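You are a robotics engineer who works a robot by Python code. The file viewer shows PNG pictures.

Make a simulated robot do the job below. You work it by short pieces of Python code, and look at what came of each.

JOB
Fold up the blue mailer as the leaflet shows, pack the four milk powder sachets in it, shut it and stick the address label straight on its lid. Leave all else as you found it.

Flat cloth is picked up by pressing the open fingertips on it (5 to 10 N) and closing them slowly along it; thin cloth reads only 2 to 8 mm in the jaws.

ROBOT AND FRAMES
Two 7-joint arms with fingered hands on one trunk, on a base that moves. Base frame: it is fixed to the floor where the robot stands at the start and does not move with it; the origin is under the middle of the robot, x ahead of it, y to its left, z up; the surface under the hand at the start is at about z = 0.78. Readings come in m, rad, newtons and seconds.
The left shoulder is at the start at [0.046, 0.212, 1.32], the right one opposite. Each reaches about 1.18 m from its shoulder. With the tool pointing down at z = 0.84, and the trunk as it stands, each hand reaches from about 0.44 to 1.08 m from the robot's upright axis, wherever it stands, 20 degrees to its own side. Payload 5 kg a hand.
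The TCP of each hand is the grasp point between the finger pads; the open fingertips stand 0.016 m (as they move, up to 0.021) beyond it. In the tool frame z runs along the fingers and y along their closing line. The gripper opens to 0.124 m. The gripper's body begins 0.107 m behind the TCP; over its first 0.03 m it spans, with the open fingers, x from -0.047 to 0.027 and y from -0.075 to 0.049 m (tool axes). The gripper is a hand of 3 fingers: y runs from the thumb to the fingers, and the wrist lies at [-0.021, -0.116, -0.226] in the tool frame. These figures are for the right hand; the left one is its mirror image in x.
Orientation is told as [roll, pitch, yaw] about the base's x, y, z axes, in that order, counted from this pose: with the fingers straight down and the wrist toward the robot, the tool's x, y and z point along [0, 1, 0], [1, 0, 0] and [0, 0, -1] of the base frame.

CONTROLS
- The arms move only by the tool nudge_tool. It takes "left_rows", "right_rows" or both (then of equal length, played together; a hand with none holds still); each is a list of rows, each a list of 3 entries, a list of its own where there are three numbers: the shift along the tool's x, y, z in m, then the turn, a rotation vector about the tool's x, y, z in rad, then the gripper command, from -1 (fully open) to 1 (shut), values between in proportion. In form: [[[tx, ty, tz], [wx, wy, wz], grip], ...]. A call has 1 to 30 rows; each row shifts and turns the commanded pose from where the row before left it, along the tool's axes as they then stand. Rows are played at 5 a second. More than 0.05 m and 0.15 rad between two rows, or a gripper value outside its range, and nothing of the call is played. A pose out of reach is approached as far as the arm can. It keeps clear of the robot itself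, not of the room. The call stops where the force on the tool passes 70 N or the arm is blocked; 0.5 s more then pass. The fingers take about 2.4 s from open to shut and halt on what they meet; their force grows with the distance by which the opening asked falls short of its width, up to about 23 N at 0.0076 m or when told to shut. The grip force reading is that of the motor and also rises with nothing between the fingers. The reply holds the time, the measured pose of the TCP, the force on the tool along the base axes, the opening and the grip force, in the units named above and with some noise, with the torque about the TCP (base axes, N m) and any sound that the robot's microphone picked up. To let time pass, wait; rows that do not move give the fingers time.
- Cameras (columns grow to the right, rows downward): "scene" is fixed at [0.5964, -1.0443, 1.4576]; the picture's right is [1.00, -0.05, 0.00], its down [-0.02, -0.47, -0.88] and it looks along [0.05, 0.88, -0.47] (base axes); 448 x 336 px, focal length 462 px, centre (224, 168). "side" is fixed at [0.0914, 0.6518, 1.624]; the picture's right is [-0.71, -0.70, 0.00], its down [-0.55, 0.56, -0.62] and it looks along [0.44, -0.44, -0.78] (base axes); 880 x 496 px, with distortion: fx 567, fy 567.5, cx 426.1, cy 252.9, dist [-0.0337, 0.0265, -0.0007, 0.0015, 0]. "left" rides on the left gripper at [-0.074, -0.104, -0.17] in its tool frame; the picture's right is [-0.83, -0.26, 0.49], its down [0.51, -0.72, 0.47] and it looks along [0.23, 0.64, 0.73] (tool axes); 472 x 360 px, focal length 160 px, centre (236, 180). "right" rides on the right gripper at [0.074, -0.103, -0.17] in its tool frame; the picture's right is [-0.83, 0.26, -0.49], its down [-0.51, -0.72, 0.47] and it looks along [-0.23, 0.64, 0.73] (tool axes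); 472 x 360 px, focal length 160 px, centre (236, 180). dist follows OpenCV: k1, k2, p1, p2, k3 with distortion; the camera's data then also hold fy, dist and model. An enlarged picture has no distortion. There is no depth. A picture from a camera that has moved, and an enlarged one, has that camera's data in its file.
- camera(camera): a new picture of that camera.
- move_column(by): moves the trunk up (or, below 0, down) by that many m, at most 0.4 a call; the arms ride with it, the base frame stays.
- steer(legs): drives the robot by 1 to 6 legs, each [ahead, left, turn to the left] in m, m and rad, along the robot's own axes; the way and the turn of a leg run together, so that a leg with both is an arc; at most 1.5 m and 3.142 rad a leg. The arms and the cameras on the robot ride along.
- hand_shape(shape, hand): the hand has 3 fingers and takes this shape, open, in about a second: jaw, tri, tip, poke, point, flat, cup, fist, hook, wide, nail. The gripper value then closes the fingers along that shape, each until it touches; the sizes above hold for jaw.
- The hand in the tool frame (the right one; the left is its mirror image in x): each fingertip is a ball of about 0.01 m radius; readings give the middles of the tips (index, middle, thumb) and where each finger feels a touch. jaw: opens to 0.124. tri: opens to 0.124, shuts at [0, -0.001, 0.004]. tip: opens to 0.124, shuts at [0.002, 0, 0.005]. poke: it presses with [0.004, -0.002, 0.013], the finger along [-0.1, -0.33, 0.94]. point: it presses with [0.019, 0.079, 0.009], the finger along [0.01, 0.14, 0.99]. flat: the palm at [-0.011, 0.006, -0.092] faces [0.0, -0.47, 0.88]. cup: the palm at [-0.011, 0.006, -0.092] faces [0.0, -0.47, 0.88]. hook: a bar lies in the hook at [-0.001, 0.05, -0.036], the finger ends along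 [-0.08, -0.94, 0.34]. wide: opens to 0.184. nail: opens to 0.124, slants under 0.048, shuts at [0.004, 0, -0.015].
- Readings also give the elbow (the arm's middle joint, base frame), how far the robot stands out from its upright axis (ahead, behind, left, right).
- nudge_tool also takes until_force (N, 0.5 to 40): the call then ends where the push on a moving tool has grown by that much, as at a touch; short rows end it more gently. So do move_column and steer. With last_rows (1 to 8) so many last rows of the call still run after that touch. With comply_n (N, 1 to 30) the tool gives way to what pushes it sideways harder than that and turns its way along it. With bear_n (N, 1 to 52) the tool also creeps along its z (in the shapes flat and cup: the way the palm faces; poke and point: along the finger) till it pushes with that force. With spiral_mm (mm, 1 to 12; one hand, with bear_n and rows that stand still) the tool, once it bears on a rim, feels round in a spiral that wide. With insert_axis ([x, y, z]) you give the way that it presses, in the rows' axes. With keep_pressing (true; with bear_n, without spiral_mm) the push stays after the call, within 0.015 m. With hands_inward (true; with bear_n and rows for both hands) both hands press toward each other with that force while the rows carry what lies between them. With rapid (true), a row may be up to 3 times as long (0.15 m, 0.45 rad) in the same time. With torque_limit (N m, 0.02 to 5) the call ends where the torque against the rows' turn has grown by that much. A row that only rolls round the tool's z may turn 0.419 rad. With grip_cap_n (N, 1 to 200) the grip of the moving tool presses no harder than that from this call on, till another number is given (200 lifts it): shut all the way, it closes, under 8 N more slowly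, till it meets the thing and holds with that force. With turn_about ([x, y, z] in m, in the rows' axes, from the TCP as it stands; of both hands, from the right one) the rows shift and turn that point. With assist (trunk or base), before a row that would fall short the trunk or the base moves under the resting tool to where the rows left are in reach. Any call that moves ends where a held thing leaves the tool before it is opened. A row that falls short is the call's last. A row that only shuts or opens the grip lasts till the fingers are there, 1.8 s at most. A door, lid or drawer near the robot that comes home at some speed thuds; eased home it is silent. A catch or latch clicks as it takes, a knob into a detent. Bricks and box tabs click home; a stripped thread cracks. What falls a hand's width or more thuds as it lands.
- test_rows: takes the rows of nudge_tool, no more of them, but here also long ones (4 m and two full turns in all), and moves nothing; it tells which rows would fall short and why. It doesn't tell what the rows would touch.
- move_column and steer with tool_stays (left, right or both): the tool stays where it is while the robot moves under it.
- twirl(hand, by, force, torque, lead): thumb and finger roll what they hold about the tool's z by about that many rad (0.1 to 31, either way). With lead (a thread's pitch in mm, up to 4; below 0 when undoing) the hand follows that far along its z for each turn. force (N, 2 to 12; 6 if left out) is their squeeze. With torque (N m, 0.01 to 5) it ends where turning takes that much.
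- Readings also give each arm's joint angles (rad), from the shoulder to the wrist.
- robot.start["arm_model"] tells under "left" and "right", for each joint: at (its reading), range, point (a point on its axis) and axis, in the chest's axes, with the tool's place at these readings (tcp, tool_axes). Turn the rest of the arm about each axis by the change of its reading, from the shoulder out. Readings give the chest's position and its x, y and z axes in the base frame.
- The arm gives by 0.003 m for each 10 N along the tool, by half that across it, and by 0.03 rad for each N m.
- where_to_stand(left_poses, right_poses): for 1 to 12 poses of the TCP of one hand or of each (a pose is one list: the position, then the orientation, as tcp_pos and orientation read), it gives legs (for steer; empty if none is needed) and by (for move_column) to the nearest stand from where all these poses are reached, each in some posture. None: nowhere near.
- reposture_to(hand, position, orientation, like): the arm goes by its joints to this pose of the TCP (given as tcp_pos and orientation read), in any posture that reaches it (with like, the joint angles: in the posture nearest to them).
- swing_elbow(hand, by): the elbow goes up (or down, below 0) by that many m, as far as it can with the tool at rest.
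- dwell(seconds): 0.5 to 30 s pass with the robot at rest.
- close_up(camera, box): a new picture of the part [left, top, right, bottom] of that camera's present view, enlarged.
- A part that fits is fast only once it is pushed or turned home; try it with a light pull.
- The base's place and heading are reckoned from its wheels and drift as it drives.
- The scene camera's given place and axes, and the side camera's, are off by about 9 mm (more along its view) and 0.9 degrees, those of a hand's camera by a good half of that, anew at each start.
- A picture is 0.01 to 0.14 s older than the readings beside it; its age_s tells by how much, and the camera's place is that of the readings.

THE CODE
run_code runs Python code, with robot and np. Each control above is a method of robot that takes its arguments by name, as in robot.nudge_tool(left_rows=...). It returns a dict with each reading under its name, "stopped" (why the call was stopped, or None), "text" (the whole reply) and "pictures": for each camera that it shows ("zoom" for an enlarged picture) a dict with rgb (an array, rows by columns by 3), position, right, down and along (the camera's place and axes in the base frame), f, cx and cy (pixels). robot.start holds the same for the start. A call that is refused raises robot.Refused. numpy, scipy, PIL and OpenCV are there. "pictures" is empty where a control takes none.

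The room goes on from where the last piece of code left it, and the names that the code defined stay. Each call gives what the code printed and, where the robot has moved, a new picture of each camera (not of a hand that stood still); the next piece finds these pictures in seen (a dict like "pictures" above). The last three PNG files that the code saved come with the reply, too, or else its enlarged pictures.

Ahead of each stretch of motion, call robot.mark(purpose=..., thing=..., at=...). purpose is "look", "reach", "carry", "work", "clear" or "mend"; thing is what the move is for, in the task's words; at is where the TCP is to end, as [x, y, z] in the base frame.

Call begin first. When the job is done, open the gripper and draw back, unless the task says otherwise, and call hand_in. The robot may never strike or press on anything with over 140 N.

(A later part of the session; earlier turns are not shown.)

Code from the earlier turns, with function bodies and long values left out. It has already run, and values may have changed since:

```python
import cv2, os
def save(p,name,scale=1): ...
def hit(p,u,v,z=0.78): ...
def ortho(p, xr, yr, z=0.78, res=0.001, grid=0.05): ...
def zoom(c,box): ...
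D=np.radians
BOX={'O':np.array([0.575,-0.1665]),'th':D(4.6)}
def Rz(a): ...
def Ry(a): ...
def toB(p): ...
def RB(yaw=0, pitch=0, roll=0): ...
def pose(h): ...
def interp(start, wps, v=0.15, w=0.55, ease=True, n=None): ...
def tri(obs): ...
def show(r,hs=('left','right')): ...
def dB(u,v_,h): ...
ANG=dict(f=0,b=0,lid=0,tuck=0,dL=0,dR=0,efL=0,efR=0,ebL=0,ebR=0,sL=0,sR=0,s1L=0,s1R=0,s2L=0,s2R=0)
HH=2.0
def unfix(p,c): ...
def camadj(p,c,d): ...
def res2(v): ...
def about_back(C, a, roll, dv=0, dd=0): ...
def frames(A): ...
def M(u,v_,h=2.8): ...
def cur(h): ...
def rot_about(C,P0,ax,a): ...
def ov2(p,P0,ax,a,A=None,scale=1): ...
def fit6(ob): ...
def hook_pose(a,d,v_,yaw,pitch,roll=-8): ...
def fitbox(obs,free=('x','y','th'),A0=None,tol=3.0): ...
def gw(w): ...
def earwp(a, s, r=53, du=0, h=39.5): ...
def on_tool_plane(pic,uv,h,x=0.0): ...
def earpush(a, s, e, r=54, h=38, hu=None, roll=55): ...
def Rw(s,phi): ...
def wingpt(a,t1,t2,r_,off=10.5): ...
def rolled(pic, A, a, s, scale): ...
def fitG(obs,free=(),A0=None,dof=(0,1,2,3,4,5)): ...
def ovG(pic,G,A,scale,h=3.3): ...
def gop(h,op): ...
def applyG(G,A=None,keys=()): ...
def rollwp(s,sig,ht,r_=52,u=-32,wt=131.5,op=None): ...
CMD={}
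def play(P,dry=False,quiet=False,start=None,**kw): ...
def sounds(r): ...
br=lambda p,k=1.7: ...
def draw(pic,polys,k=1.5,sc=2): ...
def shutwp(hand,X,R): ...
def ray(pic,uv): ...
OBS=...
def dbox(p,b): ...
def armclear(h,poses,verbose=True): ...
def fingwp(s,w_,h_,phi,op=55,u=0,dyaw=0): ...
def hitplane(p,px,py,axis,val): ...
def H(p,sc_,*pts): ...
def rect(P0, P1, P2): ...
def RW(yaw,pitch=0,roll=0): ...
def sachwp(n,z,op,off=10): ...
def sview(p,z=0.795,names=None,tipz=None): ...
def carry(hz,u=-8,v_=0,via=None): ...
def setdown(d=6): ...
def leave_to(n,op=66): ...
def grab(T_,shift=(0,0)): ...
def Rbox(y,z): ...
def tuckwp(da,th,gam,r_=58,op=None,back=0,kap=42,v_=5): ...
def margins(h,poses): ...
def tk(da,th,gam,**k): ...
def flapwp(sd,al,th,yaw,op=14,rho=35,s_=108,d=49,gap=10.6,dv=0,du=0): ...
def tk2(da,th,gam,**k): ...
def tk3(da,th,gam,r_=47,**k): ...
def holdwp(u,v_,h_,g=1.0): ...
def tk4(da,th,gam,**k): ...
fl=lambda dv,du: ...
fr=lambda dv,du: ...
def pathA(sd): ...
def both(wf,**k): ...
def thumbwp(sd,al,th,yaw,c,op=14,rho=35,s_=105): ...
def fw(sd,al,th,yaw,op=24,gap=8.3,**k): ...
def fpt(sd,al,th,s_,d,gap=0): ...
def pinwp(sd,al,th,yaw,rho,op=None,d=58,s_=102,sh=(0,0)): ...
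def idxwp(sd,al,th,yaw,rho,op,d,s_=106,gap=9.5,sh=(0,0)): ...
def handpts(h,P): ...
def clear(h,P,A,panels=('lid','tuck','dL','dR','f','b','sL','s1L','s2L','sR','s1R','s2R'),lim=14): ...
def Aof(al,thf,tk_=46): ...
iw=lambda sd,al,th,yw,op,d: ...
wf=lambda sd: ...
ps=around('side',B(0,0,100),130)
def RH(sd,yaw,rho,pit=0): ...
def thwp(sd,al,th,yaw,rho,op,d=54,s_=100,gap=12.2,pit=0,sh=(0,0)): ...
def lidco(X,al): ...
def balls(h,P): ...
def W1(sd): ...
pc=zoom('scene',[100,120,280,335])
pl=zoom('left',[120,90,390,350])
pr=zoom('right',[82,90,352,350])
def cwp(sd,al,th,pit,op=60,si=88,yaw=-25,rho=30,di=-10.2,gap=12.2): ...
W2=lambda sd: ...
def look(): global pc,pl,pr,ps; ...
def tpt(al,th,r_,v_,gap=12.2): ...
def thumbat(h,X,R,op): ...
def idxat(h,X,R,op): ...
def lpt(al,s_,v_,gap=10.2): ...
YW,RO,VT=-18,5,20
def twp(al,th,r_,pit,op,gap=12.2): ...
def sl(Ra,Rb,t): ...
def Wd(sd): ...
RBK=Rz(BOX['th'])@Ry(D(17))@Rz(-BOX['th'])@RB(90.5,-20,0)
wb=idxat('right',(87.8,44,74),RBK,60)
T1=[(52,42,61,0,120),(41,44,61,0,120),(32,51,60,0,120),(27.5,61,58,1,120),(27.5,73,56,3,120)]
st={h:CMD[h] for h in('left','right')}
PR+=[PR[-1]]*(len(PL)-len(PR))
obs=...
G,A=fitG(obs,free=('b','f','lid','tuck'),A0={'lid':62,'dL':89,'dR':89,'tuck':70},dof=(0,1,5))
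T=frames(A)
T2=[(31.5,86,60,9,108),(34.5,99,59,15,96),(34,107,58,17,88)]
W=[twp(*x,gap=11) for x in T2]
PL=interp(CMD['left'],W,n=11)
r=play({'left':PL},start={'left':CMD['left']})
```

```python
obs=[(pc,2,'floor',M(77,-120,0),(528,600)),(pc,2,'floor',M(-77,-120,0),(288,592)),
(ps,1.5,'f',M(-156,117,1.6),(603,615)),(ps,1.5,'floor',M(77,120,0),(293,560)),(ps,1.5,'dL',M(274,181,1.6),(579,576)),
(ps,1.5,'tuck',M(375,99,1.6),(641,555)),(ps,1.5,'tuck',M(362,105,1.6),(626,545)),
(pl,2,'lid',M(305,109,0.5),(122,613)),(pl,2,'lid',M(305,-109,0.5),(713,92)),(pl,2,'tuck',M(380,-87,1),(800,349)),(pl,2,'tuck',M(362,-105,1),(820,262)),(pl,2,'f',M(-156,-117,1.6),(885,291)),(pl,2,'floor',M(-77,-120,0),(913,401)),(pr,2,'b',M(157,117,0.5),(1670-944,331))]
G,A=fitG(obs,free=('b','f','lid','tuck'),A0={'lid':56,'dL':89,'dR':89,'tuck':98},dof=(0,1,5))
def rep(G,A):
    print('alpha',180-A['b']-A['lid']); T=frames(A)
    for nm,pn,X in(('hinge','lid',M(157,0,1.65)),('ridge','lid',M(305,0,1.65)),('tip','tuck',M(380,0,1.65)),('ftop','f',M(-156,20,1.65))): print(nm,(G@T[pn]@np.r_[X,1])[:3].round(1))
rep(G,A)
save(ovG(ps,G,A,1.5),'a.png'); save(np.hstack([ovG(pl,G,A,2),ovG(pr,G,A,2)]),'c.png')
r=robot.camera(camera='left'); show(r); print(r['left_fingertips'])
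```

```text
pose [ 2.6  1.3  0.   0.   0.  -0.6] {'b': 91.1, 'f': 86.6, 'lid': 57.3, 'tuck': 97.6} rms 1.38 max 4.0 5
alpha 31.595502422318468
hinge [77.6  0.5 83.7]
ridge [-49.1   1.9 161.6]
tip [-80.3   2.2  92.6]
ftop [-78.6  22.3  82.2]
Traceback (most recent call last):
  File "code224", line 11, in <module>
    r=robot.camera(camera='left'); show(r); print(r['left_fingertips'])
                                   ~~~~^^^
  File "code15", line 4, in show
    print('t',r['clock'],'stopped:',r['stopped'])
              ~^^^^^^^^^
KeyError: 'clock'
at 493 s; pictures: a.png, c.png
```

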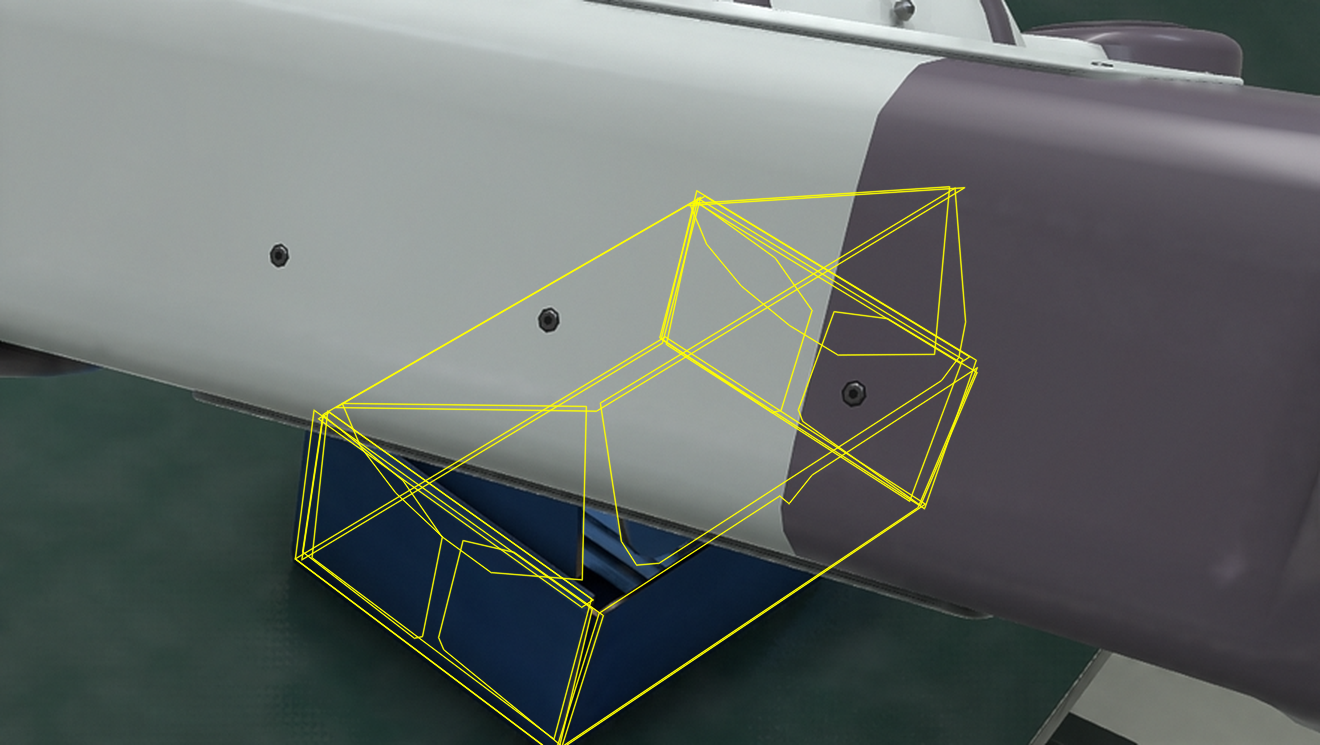

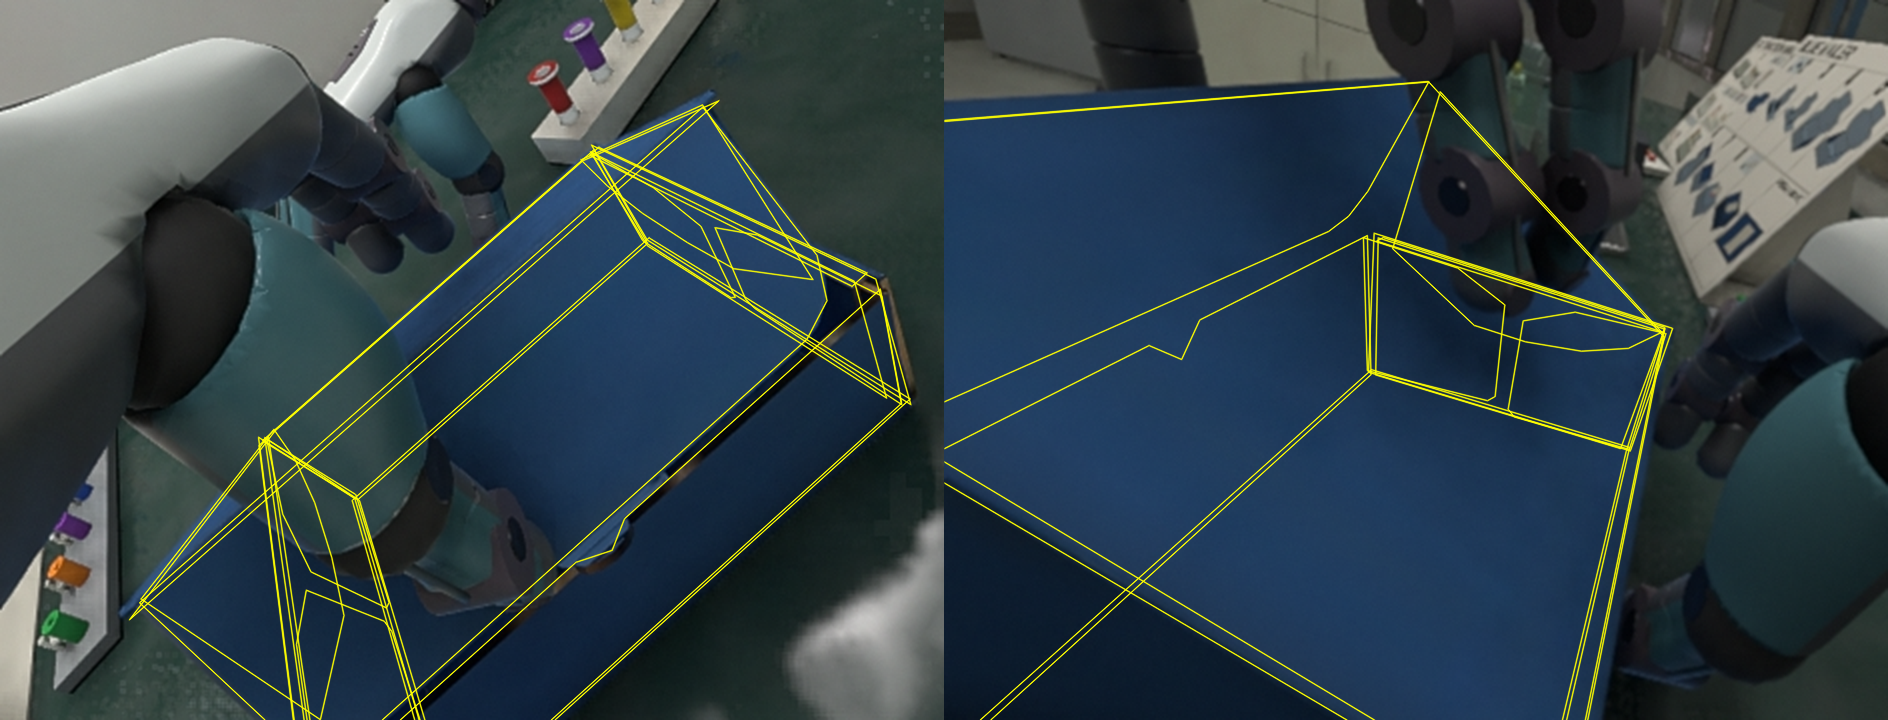

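```python
C0=CMD['left']; TB=np.array([-83.4,21.6,114.3])
def lw(u,h_,pit,g=None):
    p,R,g0=rot_about(C0,TB,(0,1,0),17-pit); return (p+dB(u-TB[0],0,h_-TB[2]),R,g0 if g is None else g)
W=[lw(-74.5,115,17),lw(-75.5,102,12.5),lw(-77,102.5,7)]
PL=interp(C0,W,n=11)
robot.mark(purpose='work',thing='tuck of the blue mailer',at=PL[-1][0].tolist())
r=play({'left':PL},start={'left':C0},until_force=16); show(r,('right',))
look()
```

```text
t 496.6 stopped: None
  left box [-17.8   0.7 114.9] ori [ -3.2  -7.6 -22.9] F(box) [-1.7  0.9  4.6] w 0.1 gf 5.2 idx [ 33.1 -24.6 116.8] thumb [-72.6  17.8 103. ]
    touch [[29.8, -24.7, 110.1], None, [-62.6, 17.8, 101.8]]
t 496.6 stopped: None
  right box [91.5  5.7 61.6] ori [ 18.1 -19.1  79.5] F(box) [ 3.1 -0.3  0.2] w 0.0599 gf 0.1 idx [85.5 44.6 73.1] thumb [ 85.9 -31.4  44.8]
    touch [[76.7, 45.1, 73.5], None, [77.2, -31.4, 44.5]]
at 497 s; pictures: scene, left, side, a.png, b.png, c.png
```

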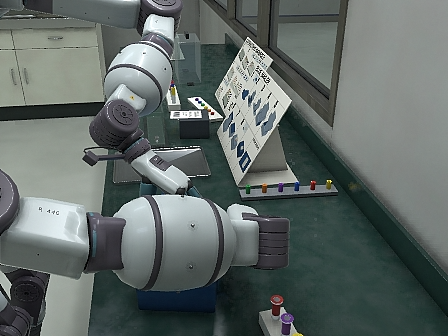

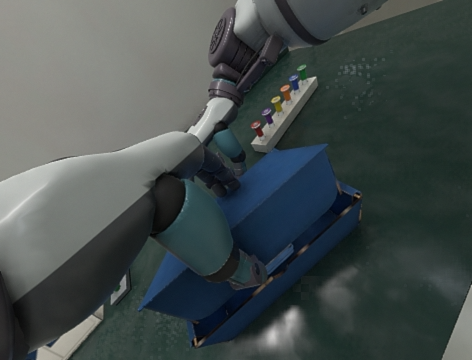

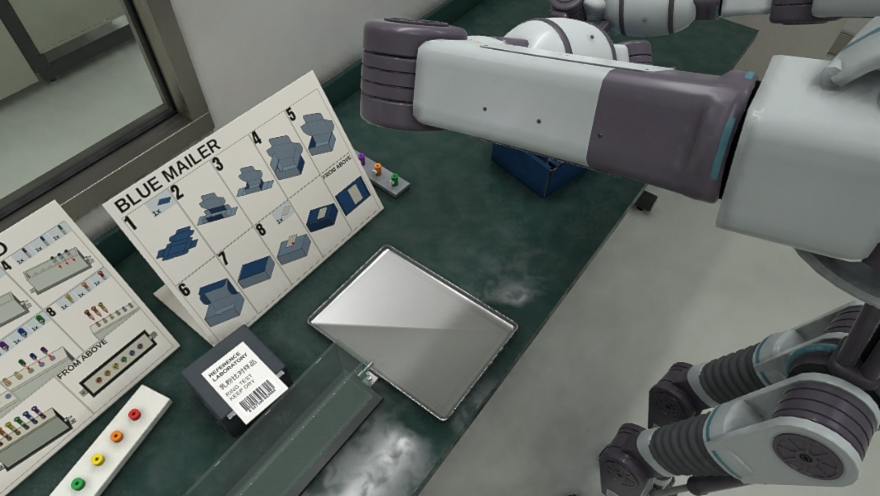

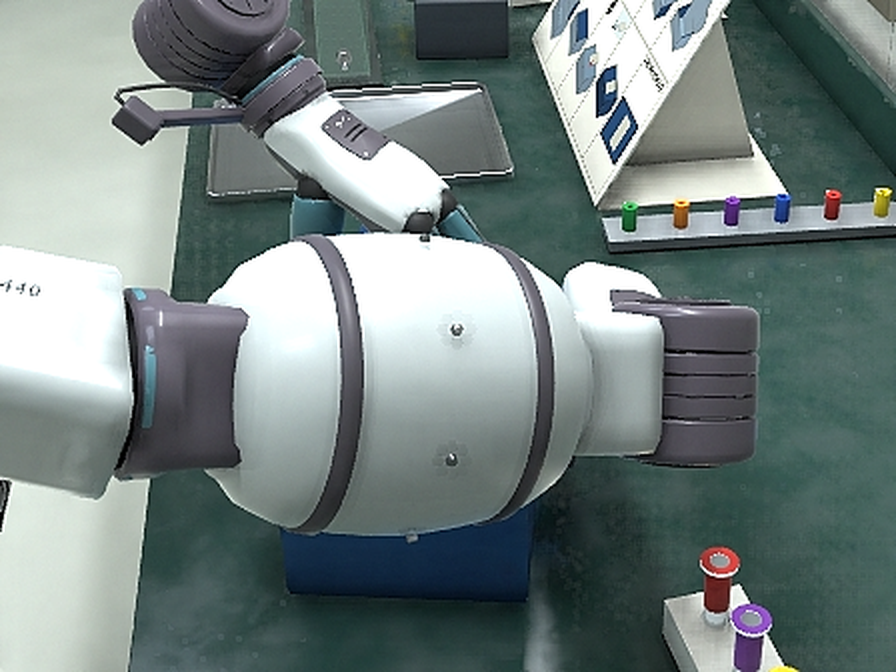

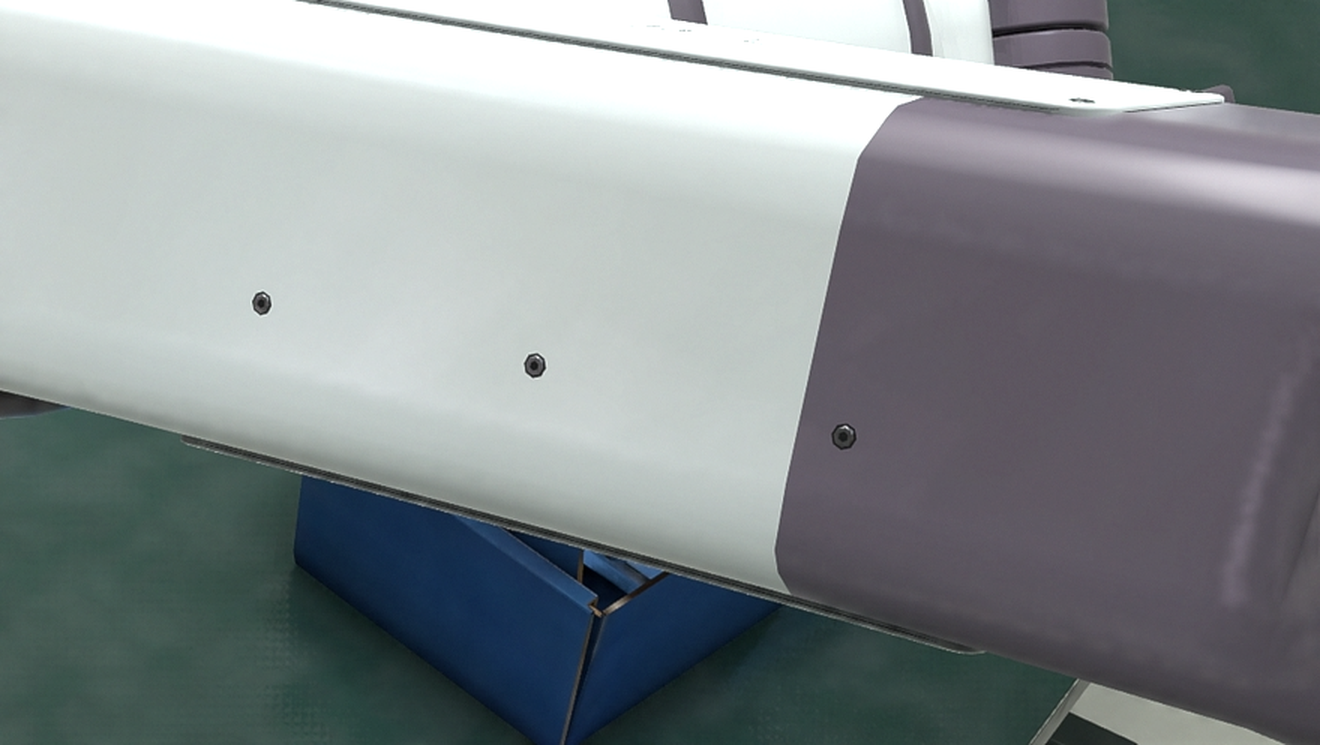

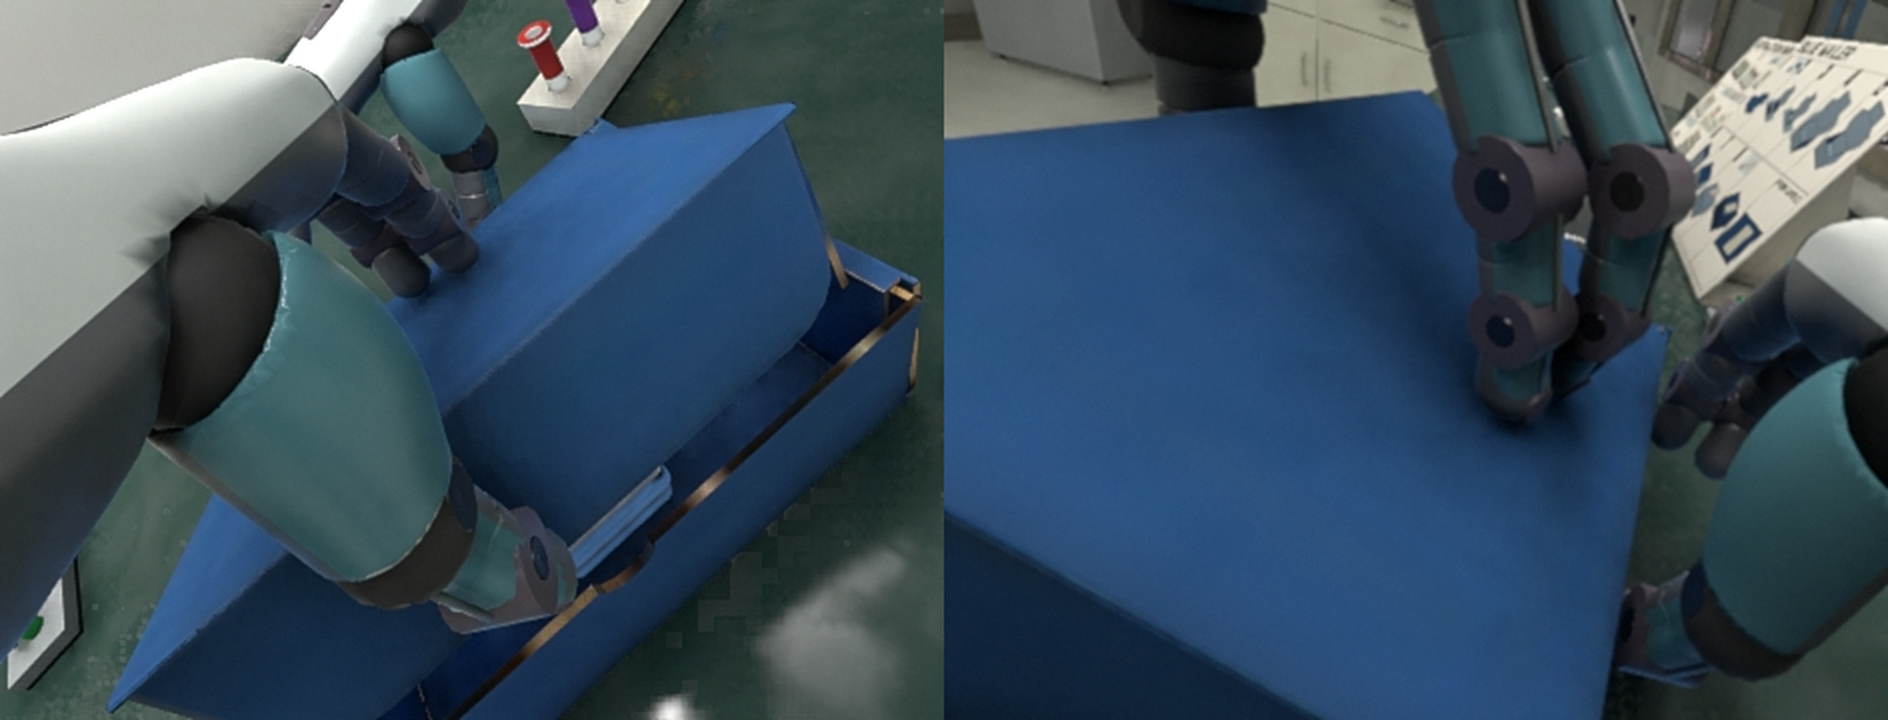

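```python
W=[idxat('left',(27,-25,104),RH(1,YW,RO,1),96),idxat('left',(20,-25,96.5),RH(1,YW,RO,-4.5),96),idxat('left',(18,-25,92),RH(1,YW,RO,-7.5),96)]
print([b.round(0) for b in balls('left',CMD['left'])]); 
for w in W: print([b.round(0) for b in balls('left',w)])
PL=interp(CMD['left'],W,n=11); margins('left',PL[::5])
robot.mark(purpose='work',thing='lid of the blue mailer',at=PL[-1][0].tolist())
r=play({'left':PL},start={'left':CMD['left']},until_force=20); show(r,('right',))
look()
```

```text
[array([ 32., -22., 114.]), array([ 40.,   1., 113.]), array([-68.,  20., 103.])]
[array([ 27., -25., 104.]), array([ 35.,  -2., 102.]), array([-81.,  19., 103.])]
[array([ 20., -25.,  97.]), array([28., -2., 94.]), array([-88.,  19., 106.])]
[array([ 18., -25.,  92.]), array([26., -2., 89.]), array([-89.,  19., 107.])]
   [-17.   3. 112.] q [ 1.58  0.21 -1.97  1.93  0.42 -1.18  1.73] min margin 0.59 3 err 0.0002 elbow [0.48 0.28 1.26] wrist [ 0.42 -0.13  1.1 ]
   [-28.   1. 106.] q [ 1.59  0.21 -1.95  1.9   0.58 -1.12  1.68] min margin 0.61 1 err 0.0 elbow [0.48 0.28 1.26] wrist [ 0.43 -0.13  1.11]
   [-33.   1. 103.] q [ 1.6   0.21 -1.94  1.86  0.73 -1.06  1.61] min margin 0.61 1 err 0.0 elbow [0.49 0.28 1.27] wrist [ 0.45 -0.13  1.12]
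t 499.2 stopped: stopped in row 11 (left hand): the held thing left the tool; the commanded pose is now the measured one
  left box [-31.1  -0.6 107.9] ori [ -6.6   4.  -22.7] F(box) [0.1 0.4 0.2] w 0.0965 gf 0.0 idx [ 19.1 -27.  100.5] thumb [-87.3  17.5 107.9]
t 499.2 stopped: stopped in row 11 (left hand): the held thing left the tool; the commanded pose is now the measured one
  right box [91.6  5.6 62.2] ori [ 18.  -19.1  79.6] F(box) [ 0.8 -0.1  0.9] w 0.0605 gf 0.0 idx [86.5 45.1 74. ] thumb [ 86.1 -31.4  45.4]
at 499 s; pictures: scene, left, side, a.png, b.png, c.png
```

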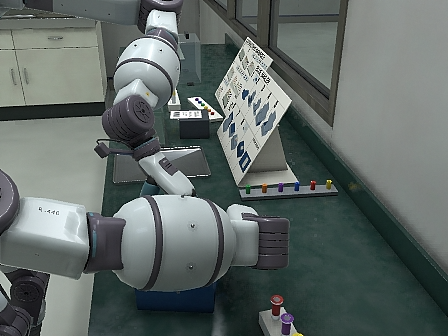

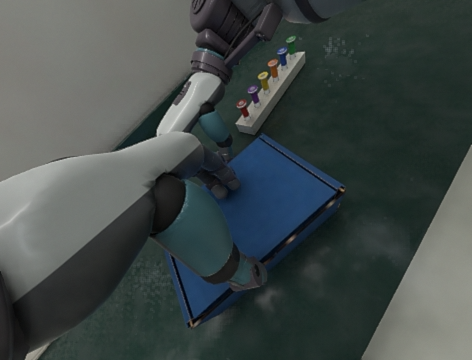

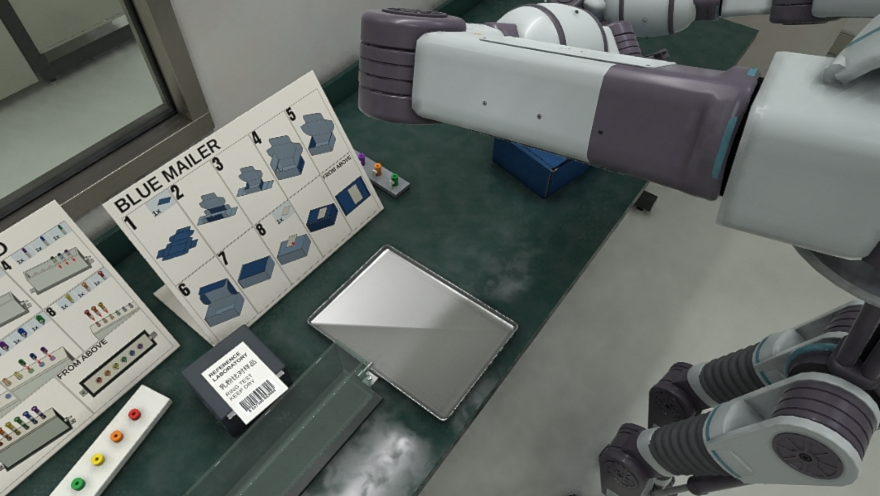

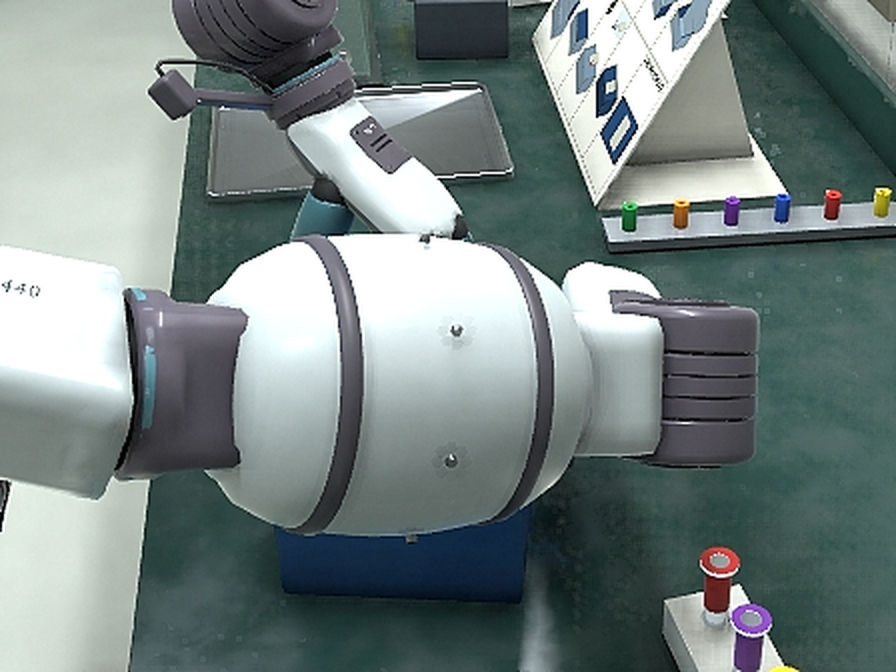

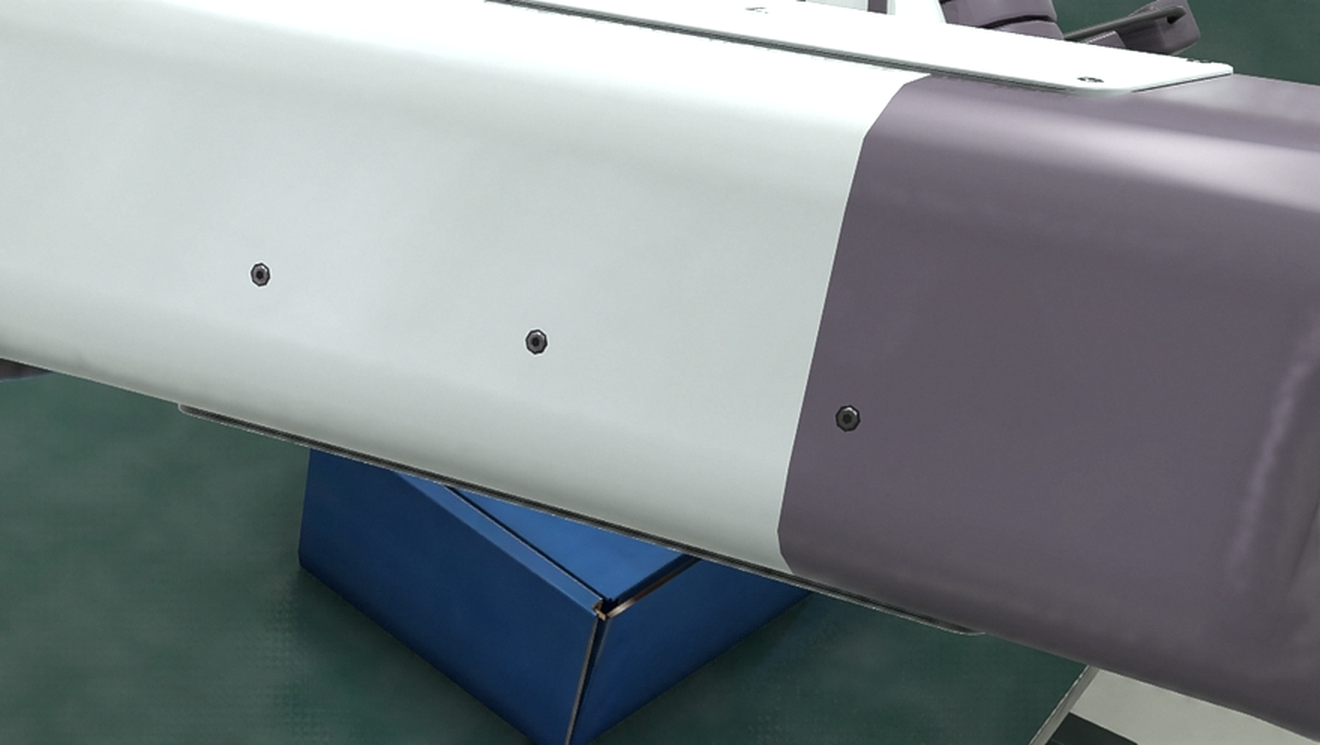

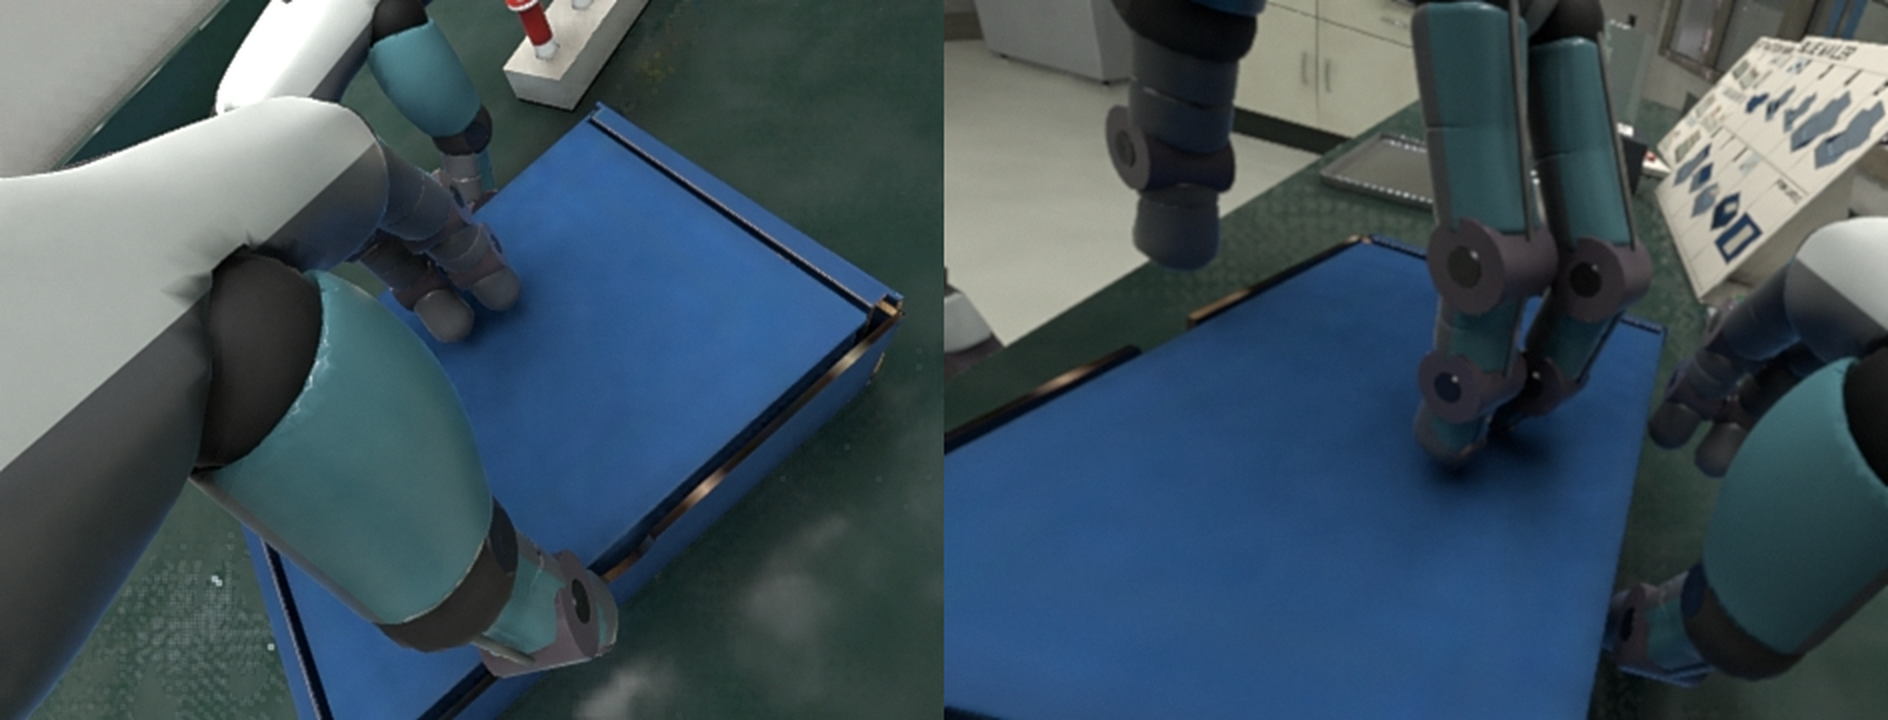

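```python
obs=[(pc,2,'floor',M(77,-120,0),(522,603)),(pc,2,'floor',M(-77,-120,0),(283,592)),
(ps,1.5,'f',M(-156,117,1.6),(607,615)),(ps,1.5,'floor',M(77,120,0),(299,563)),(ps,1.5,'lid',M(305,109,0.5),(611,601)),
(pl,2,'lid',M(305,-109,0.5),(868,317)),(pl,2,'f',M(-156,-117,1.6),(901,313)),(pl,2,'b',M(157,-117,0.5),(599,103)),(pr,2,'b',M(157,117,0.5),(1665-944,328)),(pr,2,'lid',M(305,109,0.5),(1368-944,246))]
G,A=fitG(obs,free=('b','f','lid'),A0={'lid':90,'dL':89,'dR':89,'tuck':88},dof=(0,1,5)); rep(G,A)
z1=zoom('side',[165,315,335,445]); z2=zoom('side',[255,165,395,285]); z3=zoom('scene',[150,85,250,160])
save(z1,'a.png',1.5); save(z2,'b.png',1.5); save(br(z3,1.2),'c.png',2.5); print(z1['rgb'].shape,z2['rgb'].shape,z3['rgb'].shape)
```

```text
pose [-0.2 -0.9  0.   0.   0.  -1.3] {'b': 91.8, 'f': 86.8, 'lid': 89.7} rms 0.96 max 2.1 9
alpha -1.4507782662776236
hinge [73.6 -2.6 83.7]
ridge [-75.1   0.8  79.9]
tip [-76.1   0.8   4.2]
ftop [-80.9  21.1  82.3]
(497, 880, 3) (497, 880, 3) (336, 448, 3)
at 499 s; pictures: a.png, b.png, c.png
```

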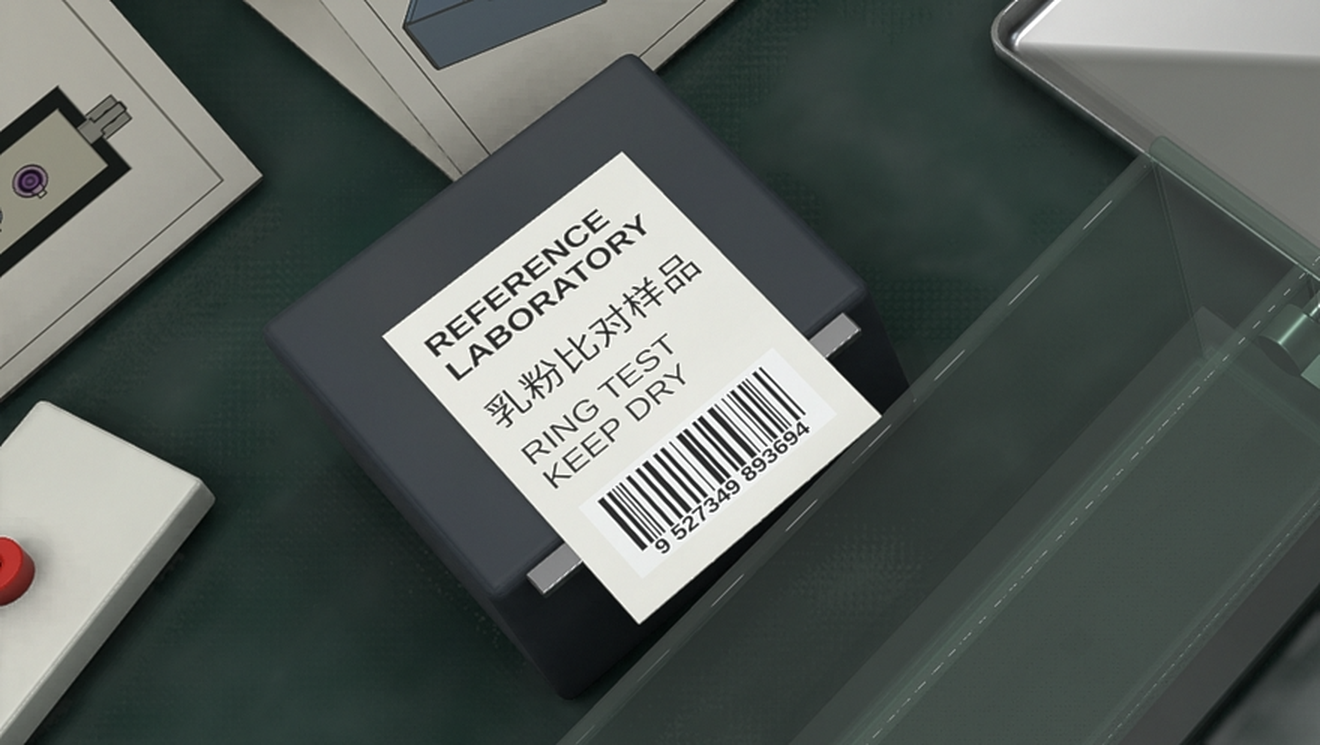

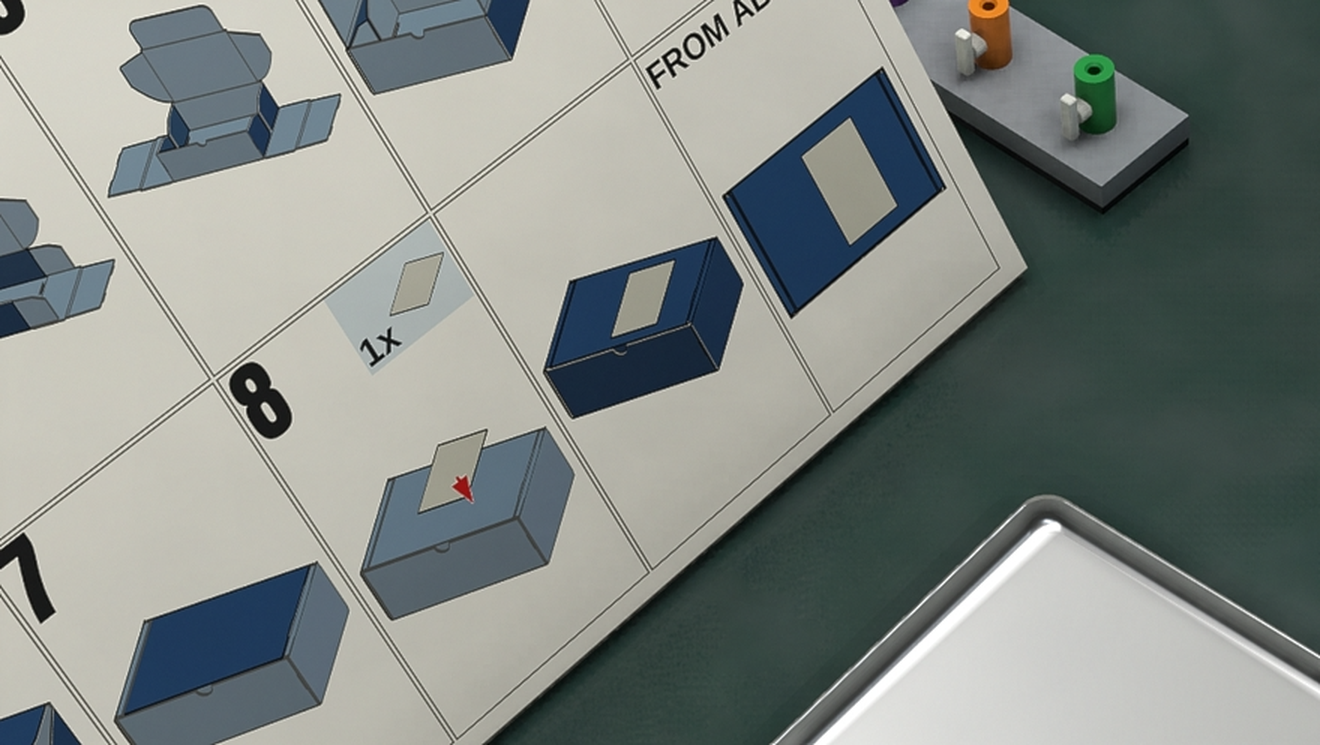

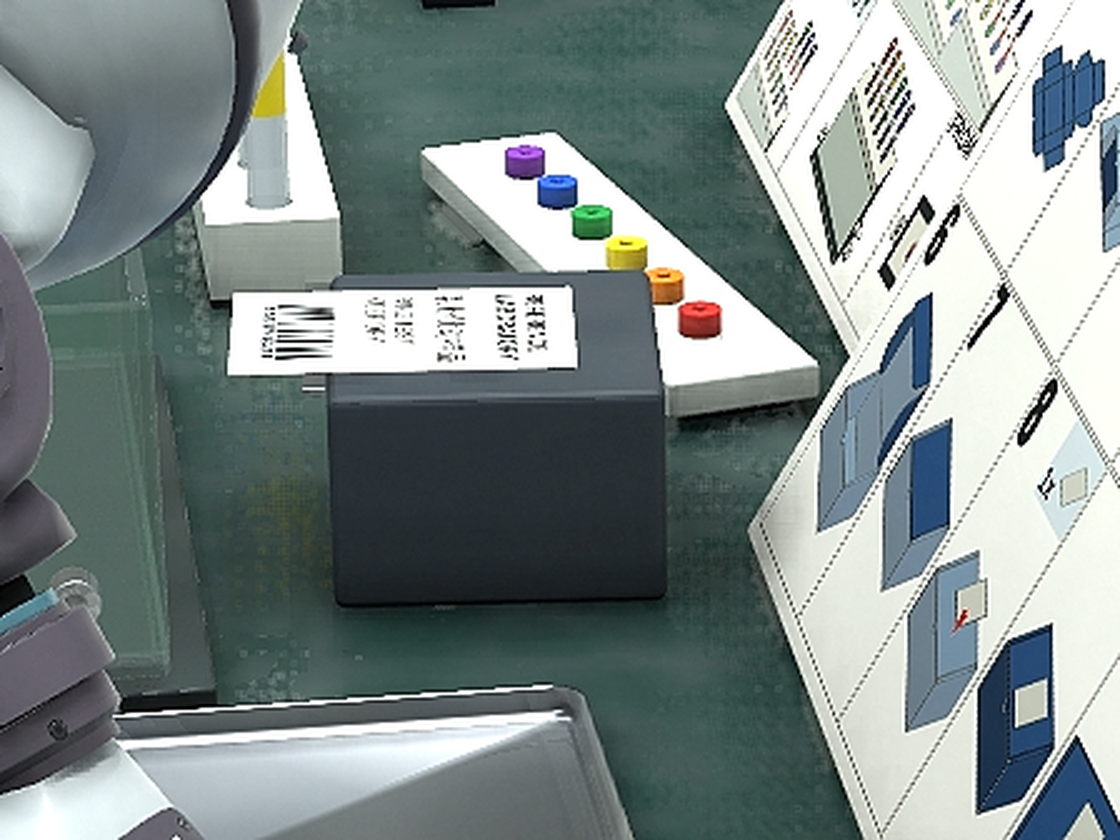

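```python
applyG(G,A,('b','f','lid')); ANG.update(dL=89,dR=89,tuck=88); print(BOX)
sd_=[(383,336),(622,152),(882,416),(639,624)]; sc_=[(571,286),(577,368),(228,374),(233,292)]
LC=[]
for a,b in zip(sd_,sc_):
    X,e=tri([(z1,np.array(a)/1.5),(z3,np.array(b)/2.5)]); LC.append(X); print(X.round(4),np.round(e,1))
LC=np.array(LC); print('sides',[round(np.linalg.norm(LC[i]-LC[(i+1)%4])*1000,1) for i in range(4)],'centre',LC.mean(0).round(4),'yaw',np.degrees(np.arctan2(*((LC[0]+LC[1]-LC[2]-LC[3])[[1,0]]))).round(1))
zl=LC[:,2].mean()
for nm,p_ in(('top far-left',(266,330)),('top far-right',(632,53)),('top near-right',(868,290)),('top near-left',(497,597)),('bar R out',(860,329)),('bar L out',(544,594)),('bar R in',(843,312)),('bar L in',(527,575))):
    print(nm,hit(z1,p_[0]/1.5,p_[1]/1.5,zl-(0.003 if 'bar' in nm else 0.001)).round(4))
print(tri([(z1,np.array((860,329))/1.5),(z3,np.array((302,386))/2.5)]))
print('trough corner',hit(z1,1155/1.5,140/1.5,0.915).round(3),hit(z1,560/1.5,740/1.5,0.915).round(3),OBS)
Hm=cv2.getPerspectiveTransform(np.float32([(724,196),(884,68),(945,187),(792,317)]),np.float32([(-122,78),(122,78),(122,-78),(-122,-78)]))
print(cv2.perspectiveTransform(np.float32([[(802,157),(851,118),(897,206),(850,245)]]),Hm).round(1))
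save(ortho(z1,(0.36,0.68),(0.42,0.72),z=zl,res=0.0004),'a.png')
z4=zoom('side',[150,280,420,496]); save(br(z4,1.3),'b.png',1.5)
```

```text
{'O': array([ 0.54845282, -0.21973715]), 'th': np.float64(-0.10537182455350767)}
[0.5902 0.6276 0.8569] [0.5 0.5]
[0.5923 0.552  0.8563] [0.1 0.1]
[0.4786 0.5487 0.8568] [0.1 0.1]
[0.476  0.6246 0.8574] [0.1 0.1]
sides [np.float64(75.7), np.float64(113.7), np.float64(75.9), np.float64(114.2)] centre [0.5343 0.5882 0.8568] yaw 1.6
top far-left [0.6136 0.6483 0.8558]
top far-right [0.6172 0.5321 0.8558]
top near-right [0.5108 0.5294 0.8558]
top near-left [0.5076 0.6455 0.8558]
bar R out [0.5042 0.5374 0.8538]
bar L out [0.501  0.6367 0.8538]
bar R in [0.5114 0.5376 0.8538]
bar L in [0.5083 0.637  0.8538]
(array([0.50305839, 0.53786807, 0.85641149]), [0.24811097991802775, 0.24811097991802747])
trough corner [0.461 0.463 0.915] [0.436 0.655 0.915] {'trough': ([0.385, 0.44, 0.78], [0.468, 0.74, 0.917]), 'disp': ([0.49, 0.5, 0.78], [0.63, 0.65, 0.875]), 'tray': ([0.29, 0.17, 0.78], [0.63, 0.44, 0.8])}
[[[-19.2  57.3]
  [ 56.2  56.8]
  [ 56.  -57.9]
  [-18.7 -57.3]]]
at 499 s; pictures: a.png, b.png
```

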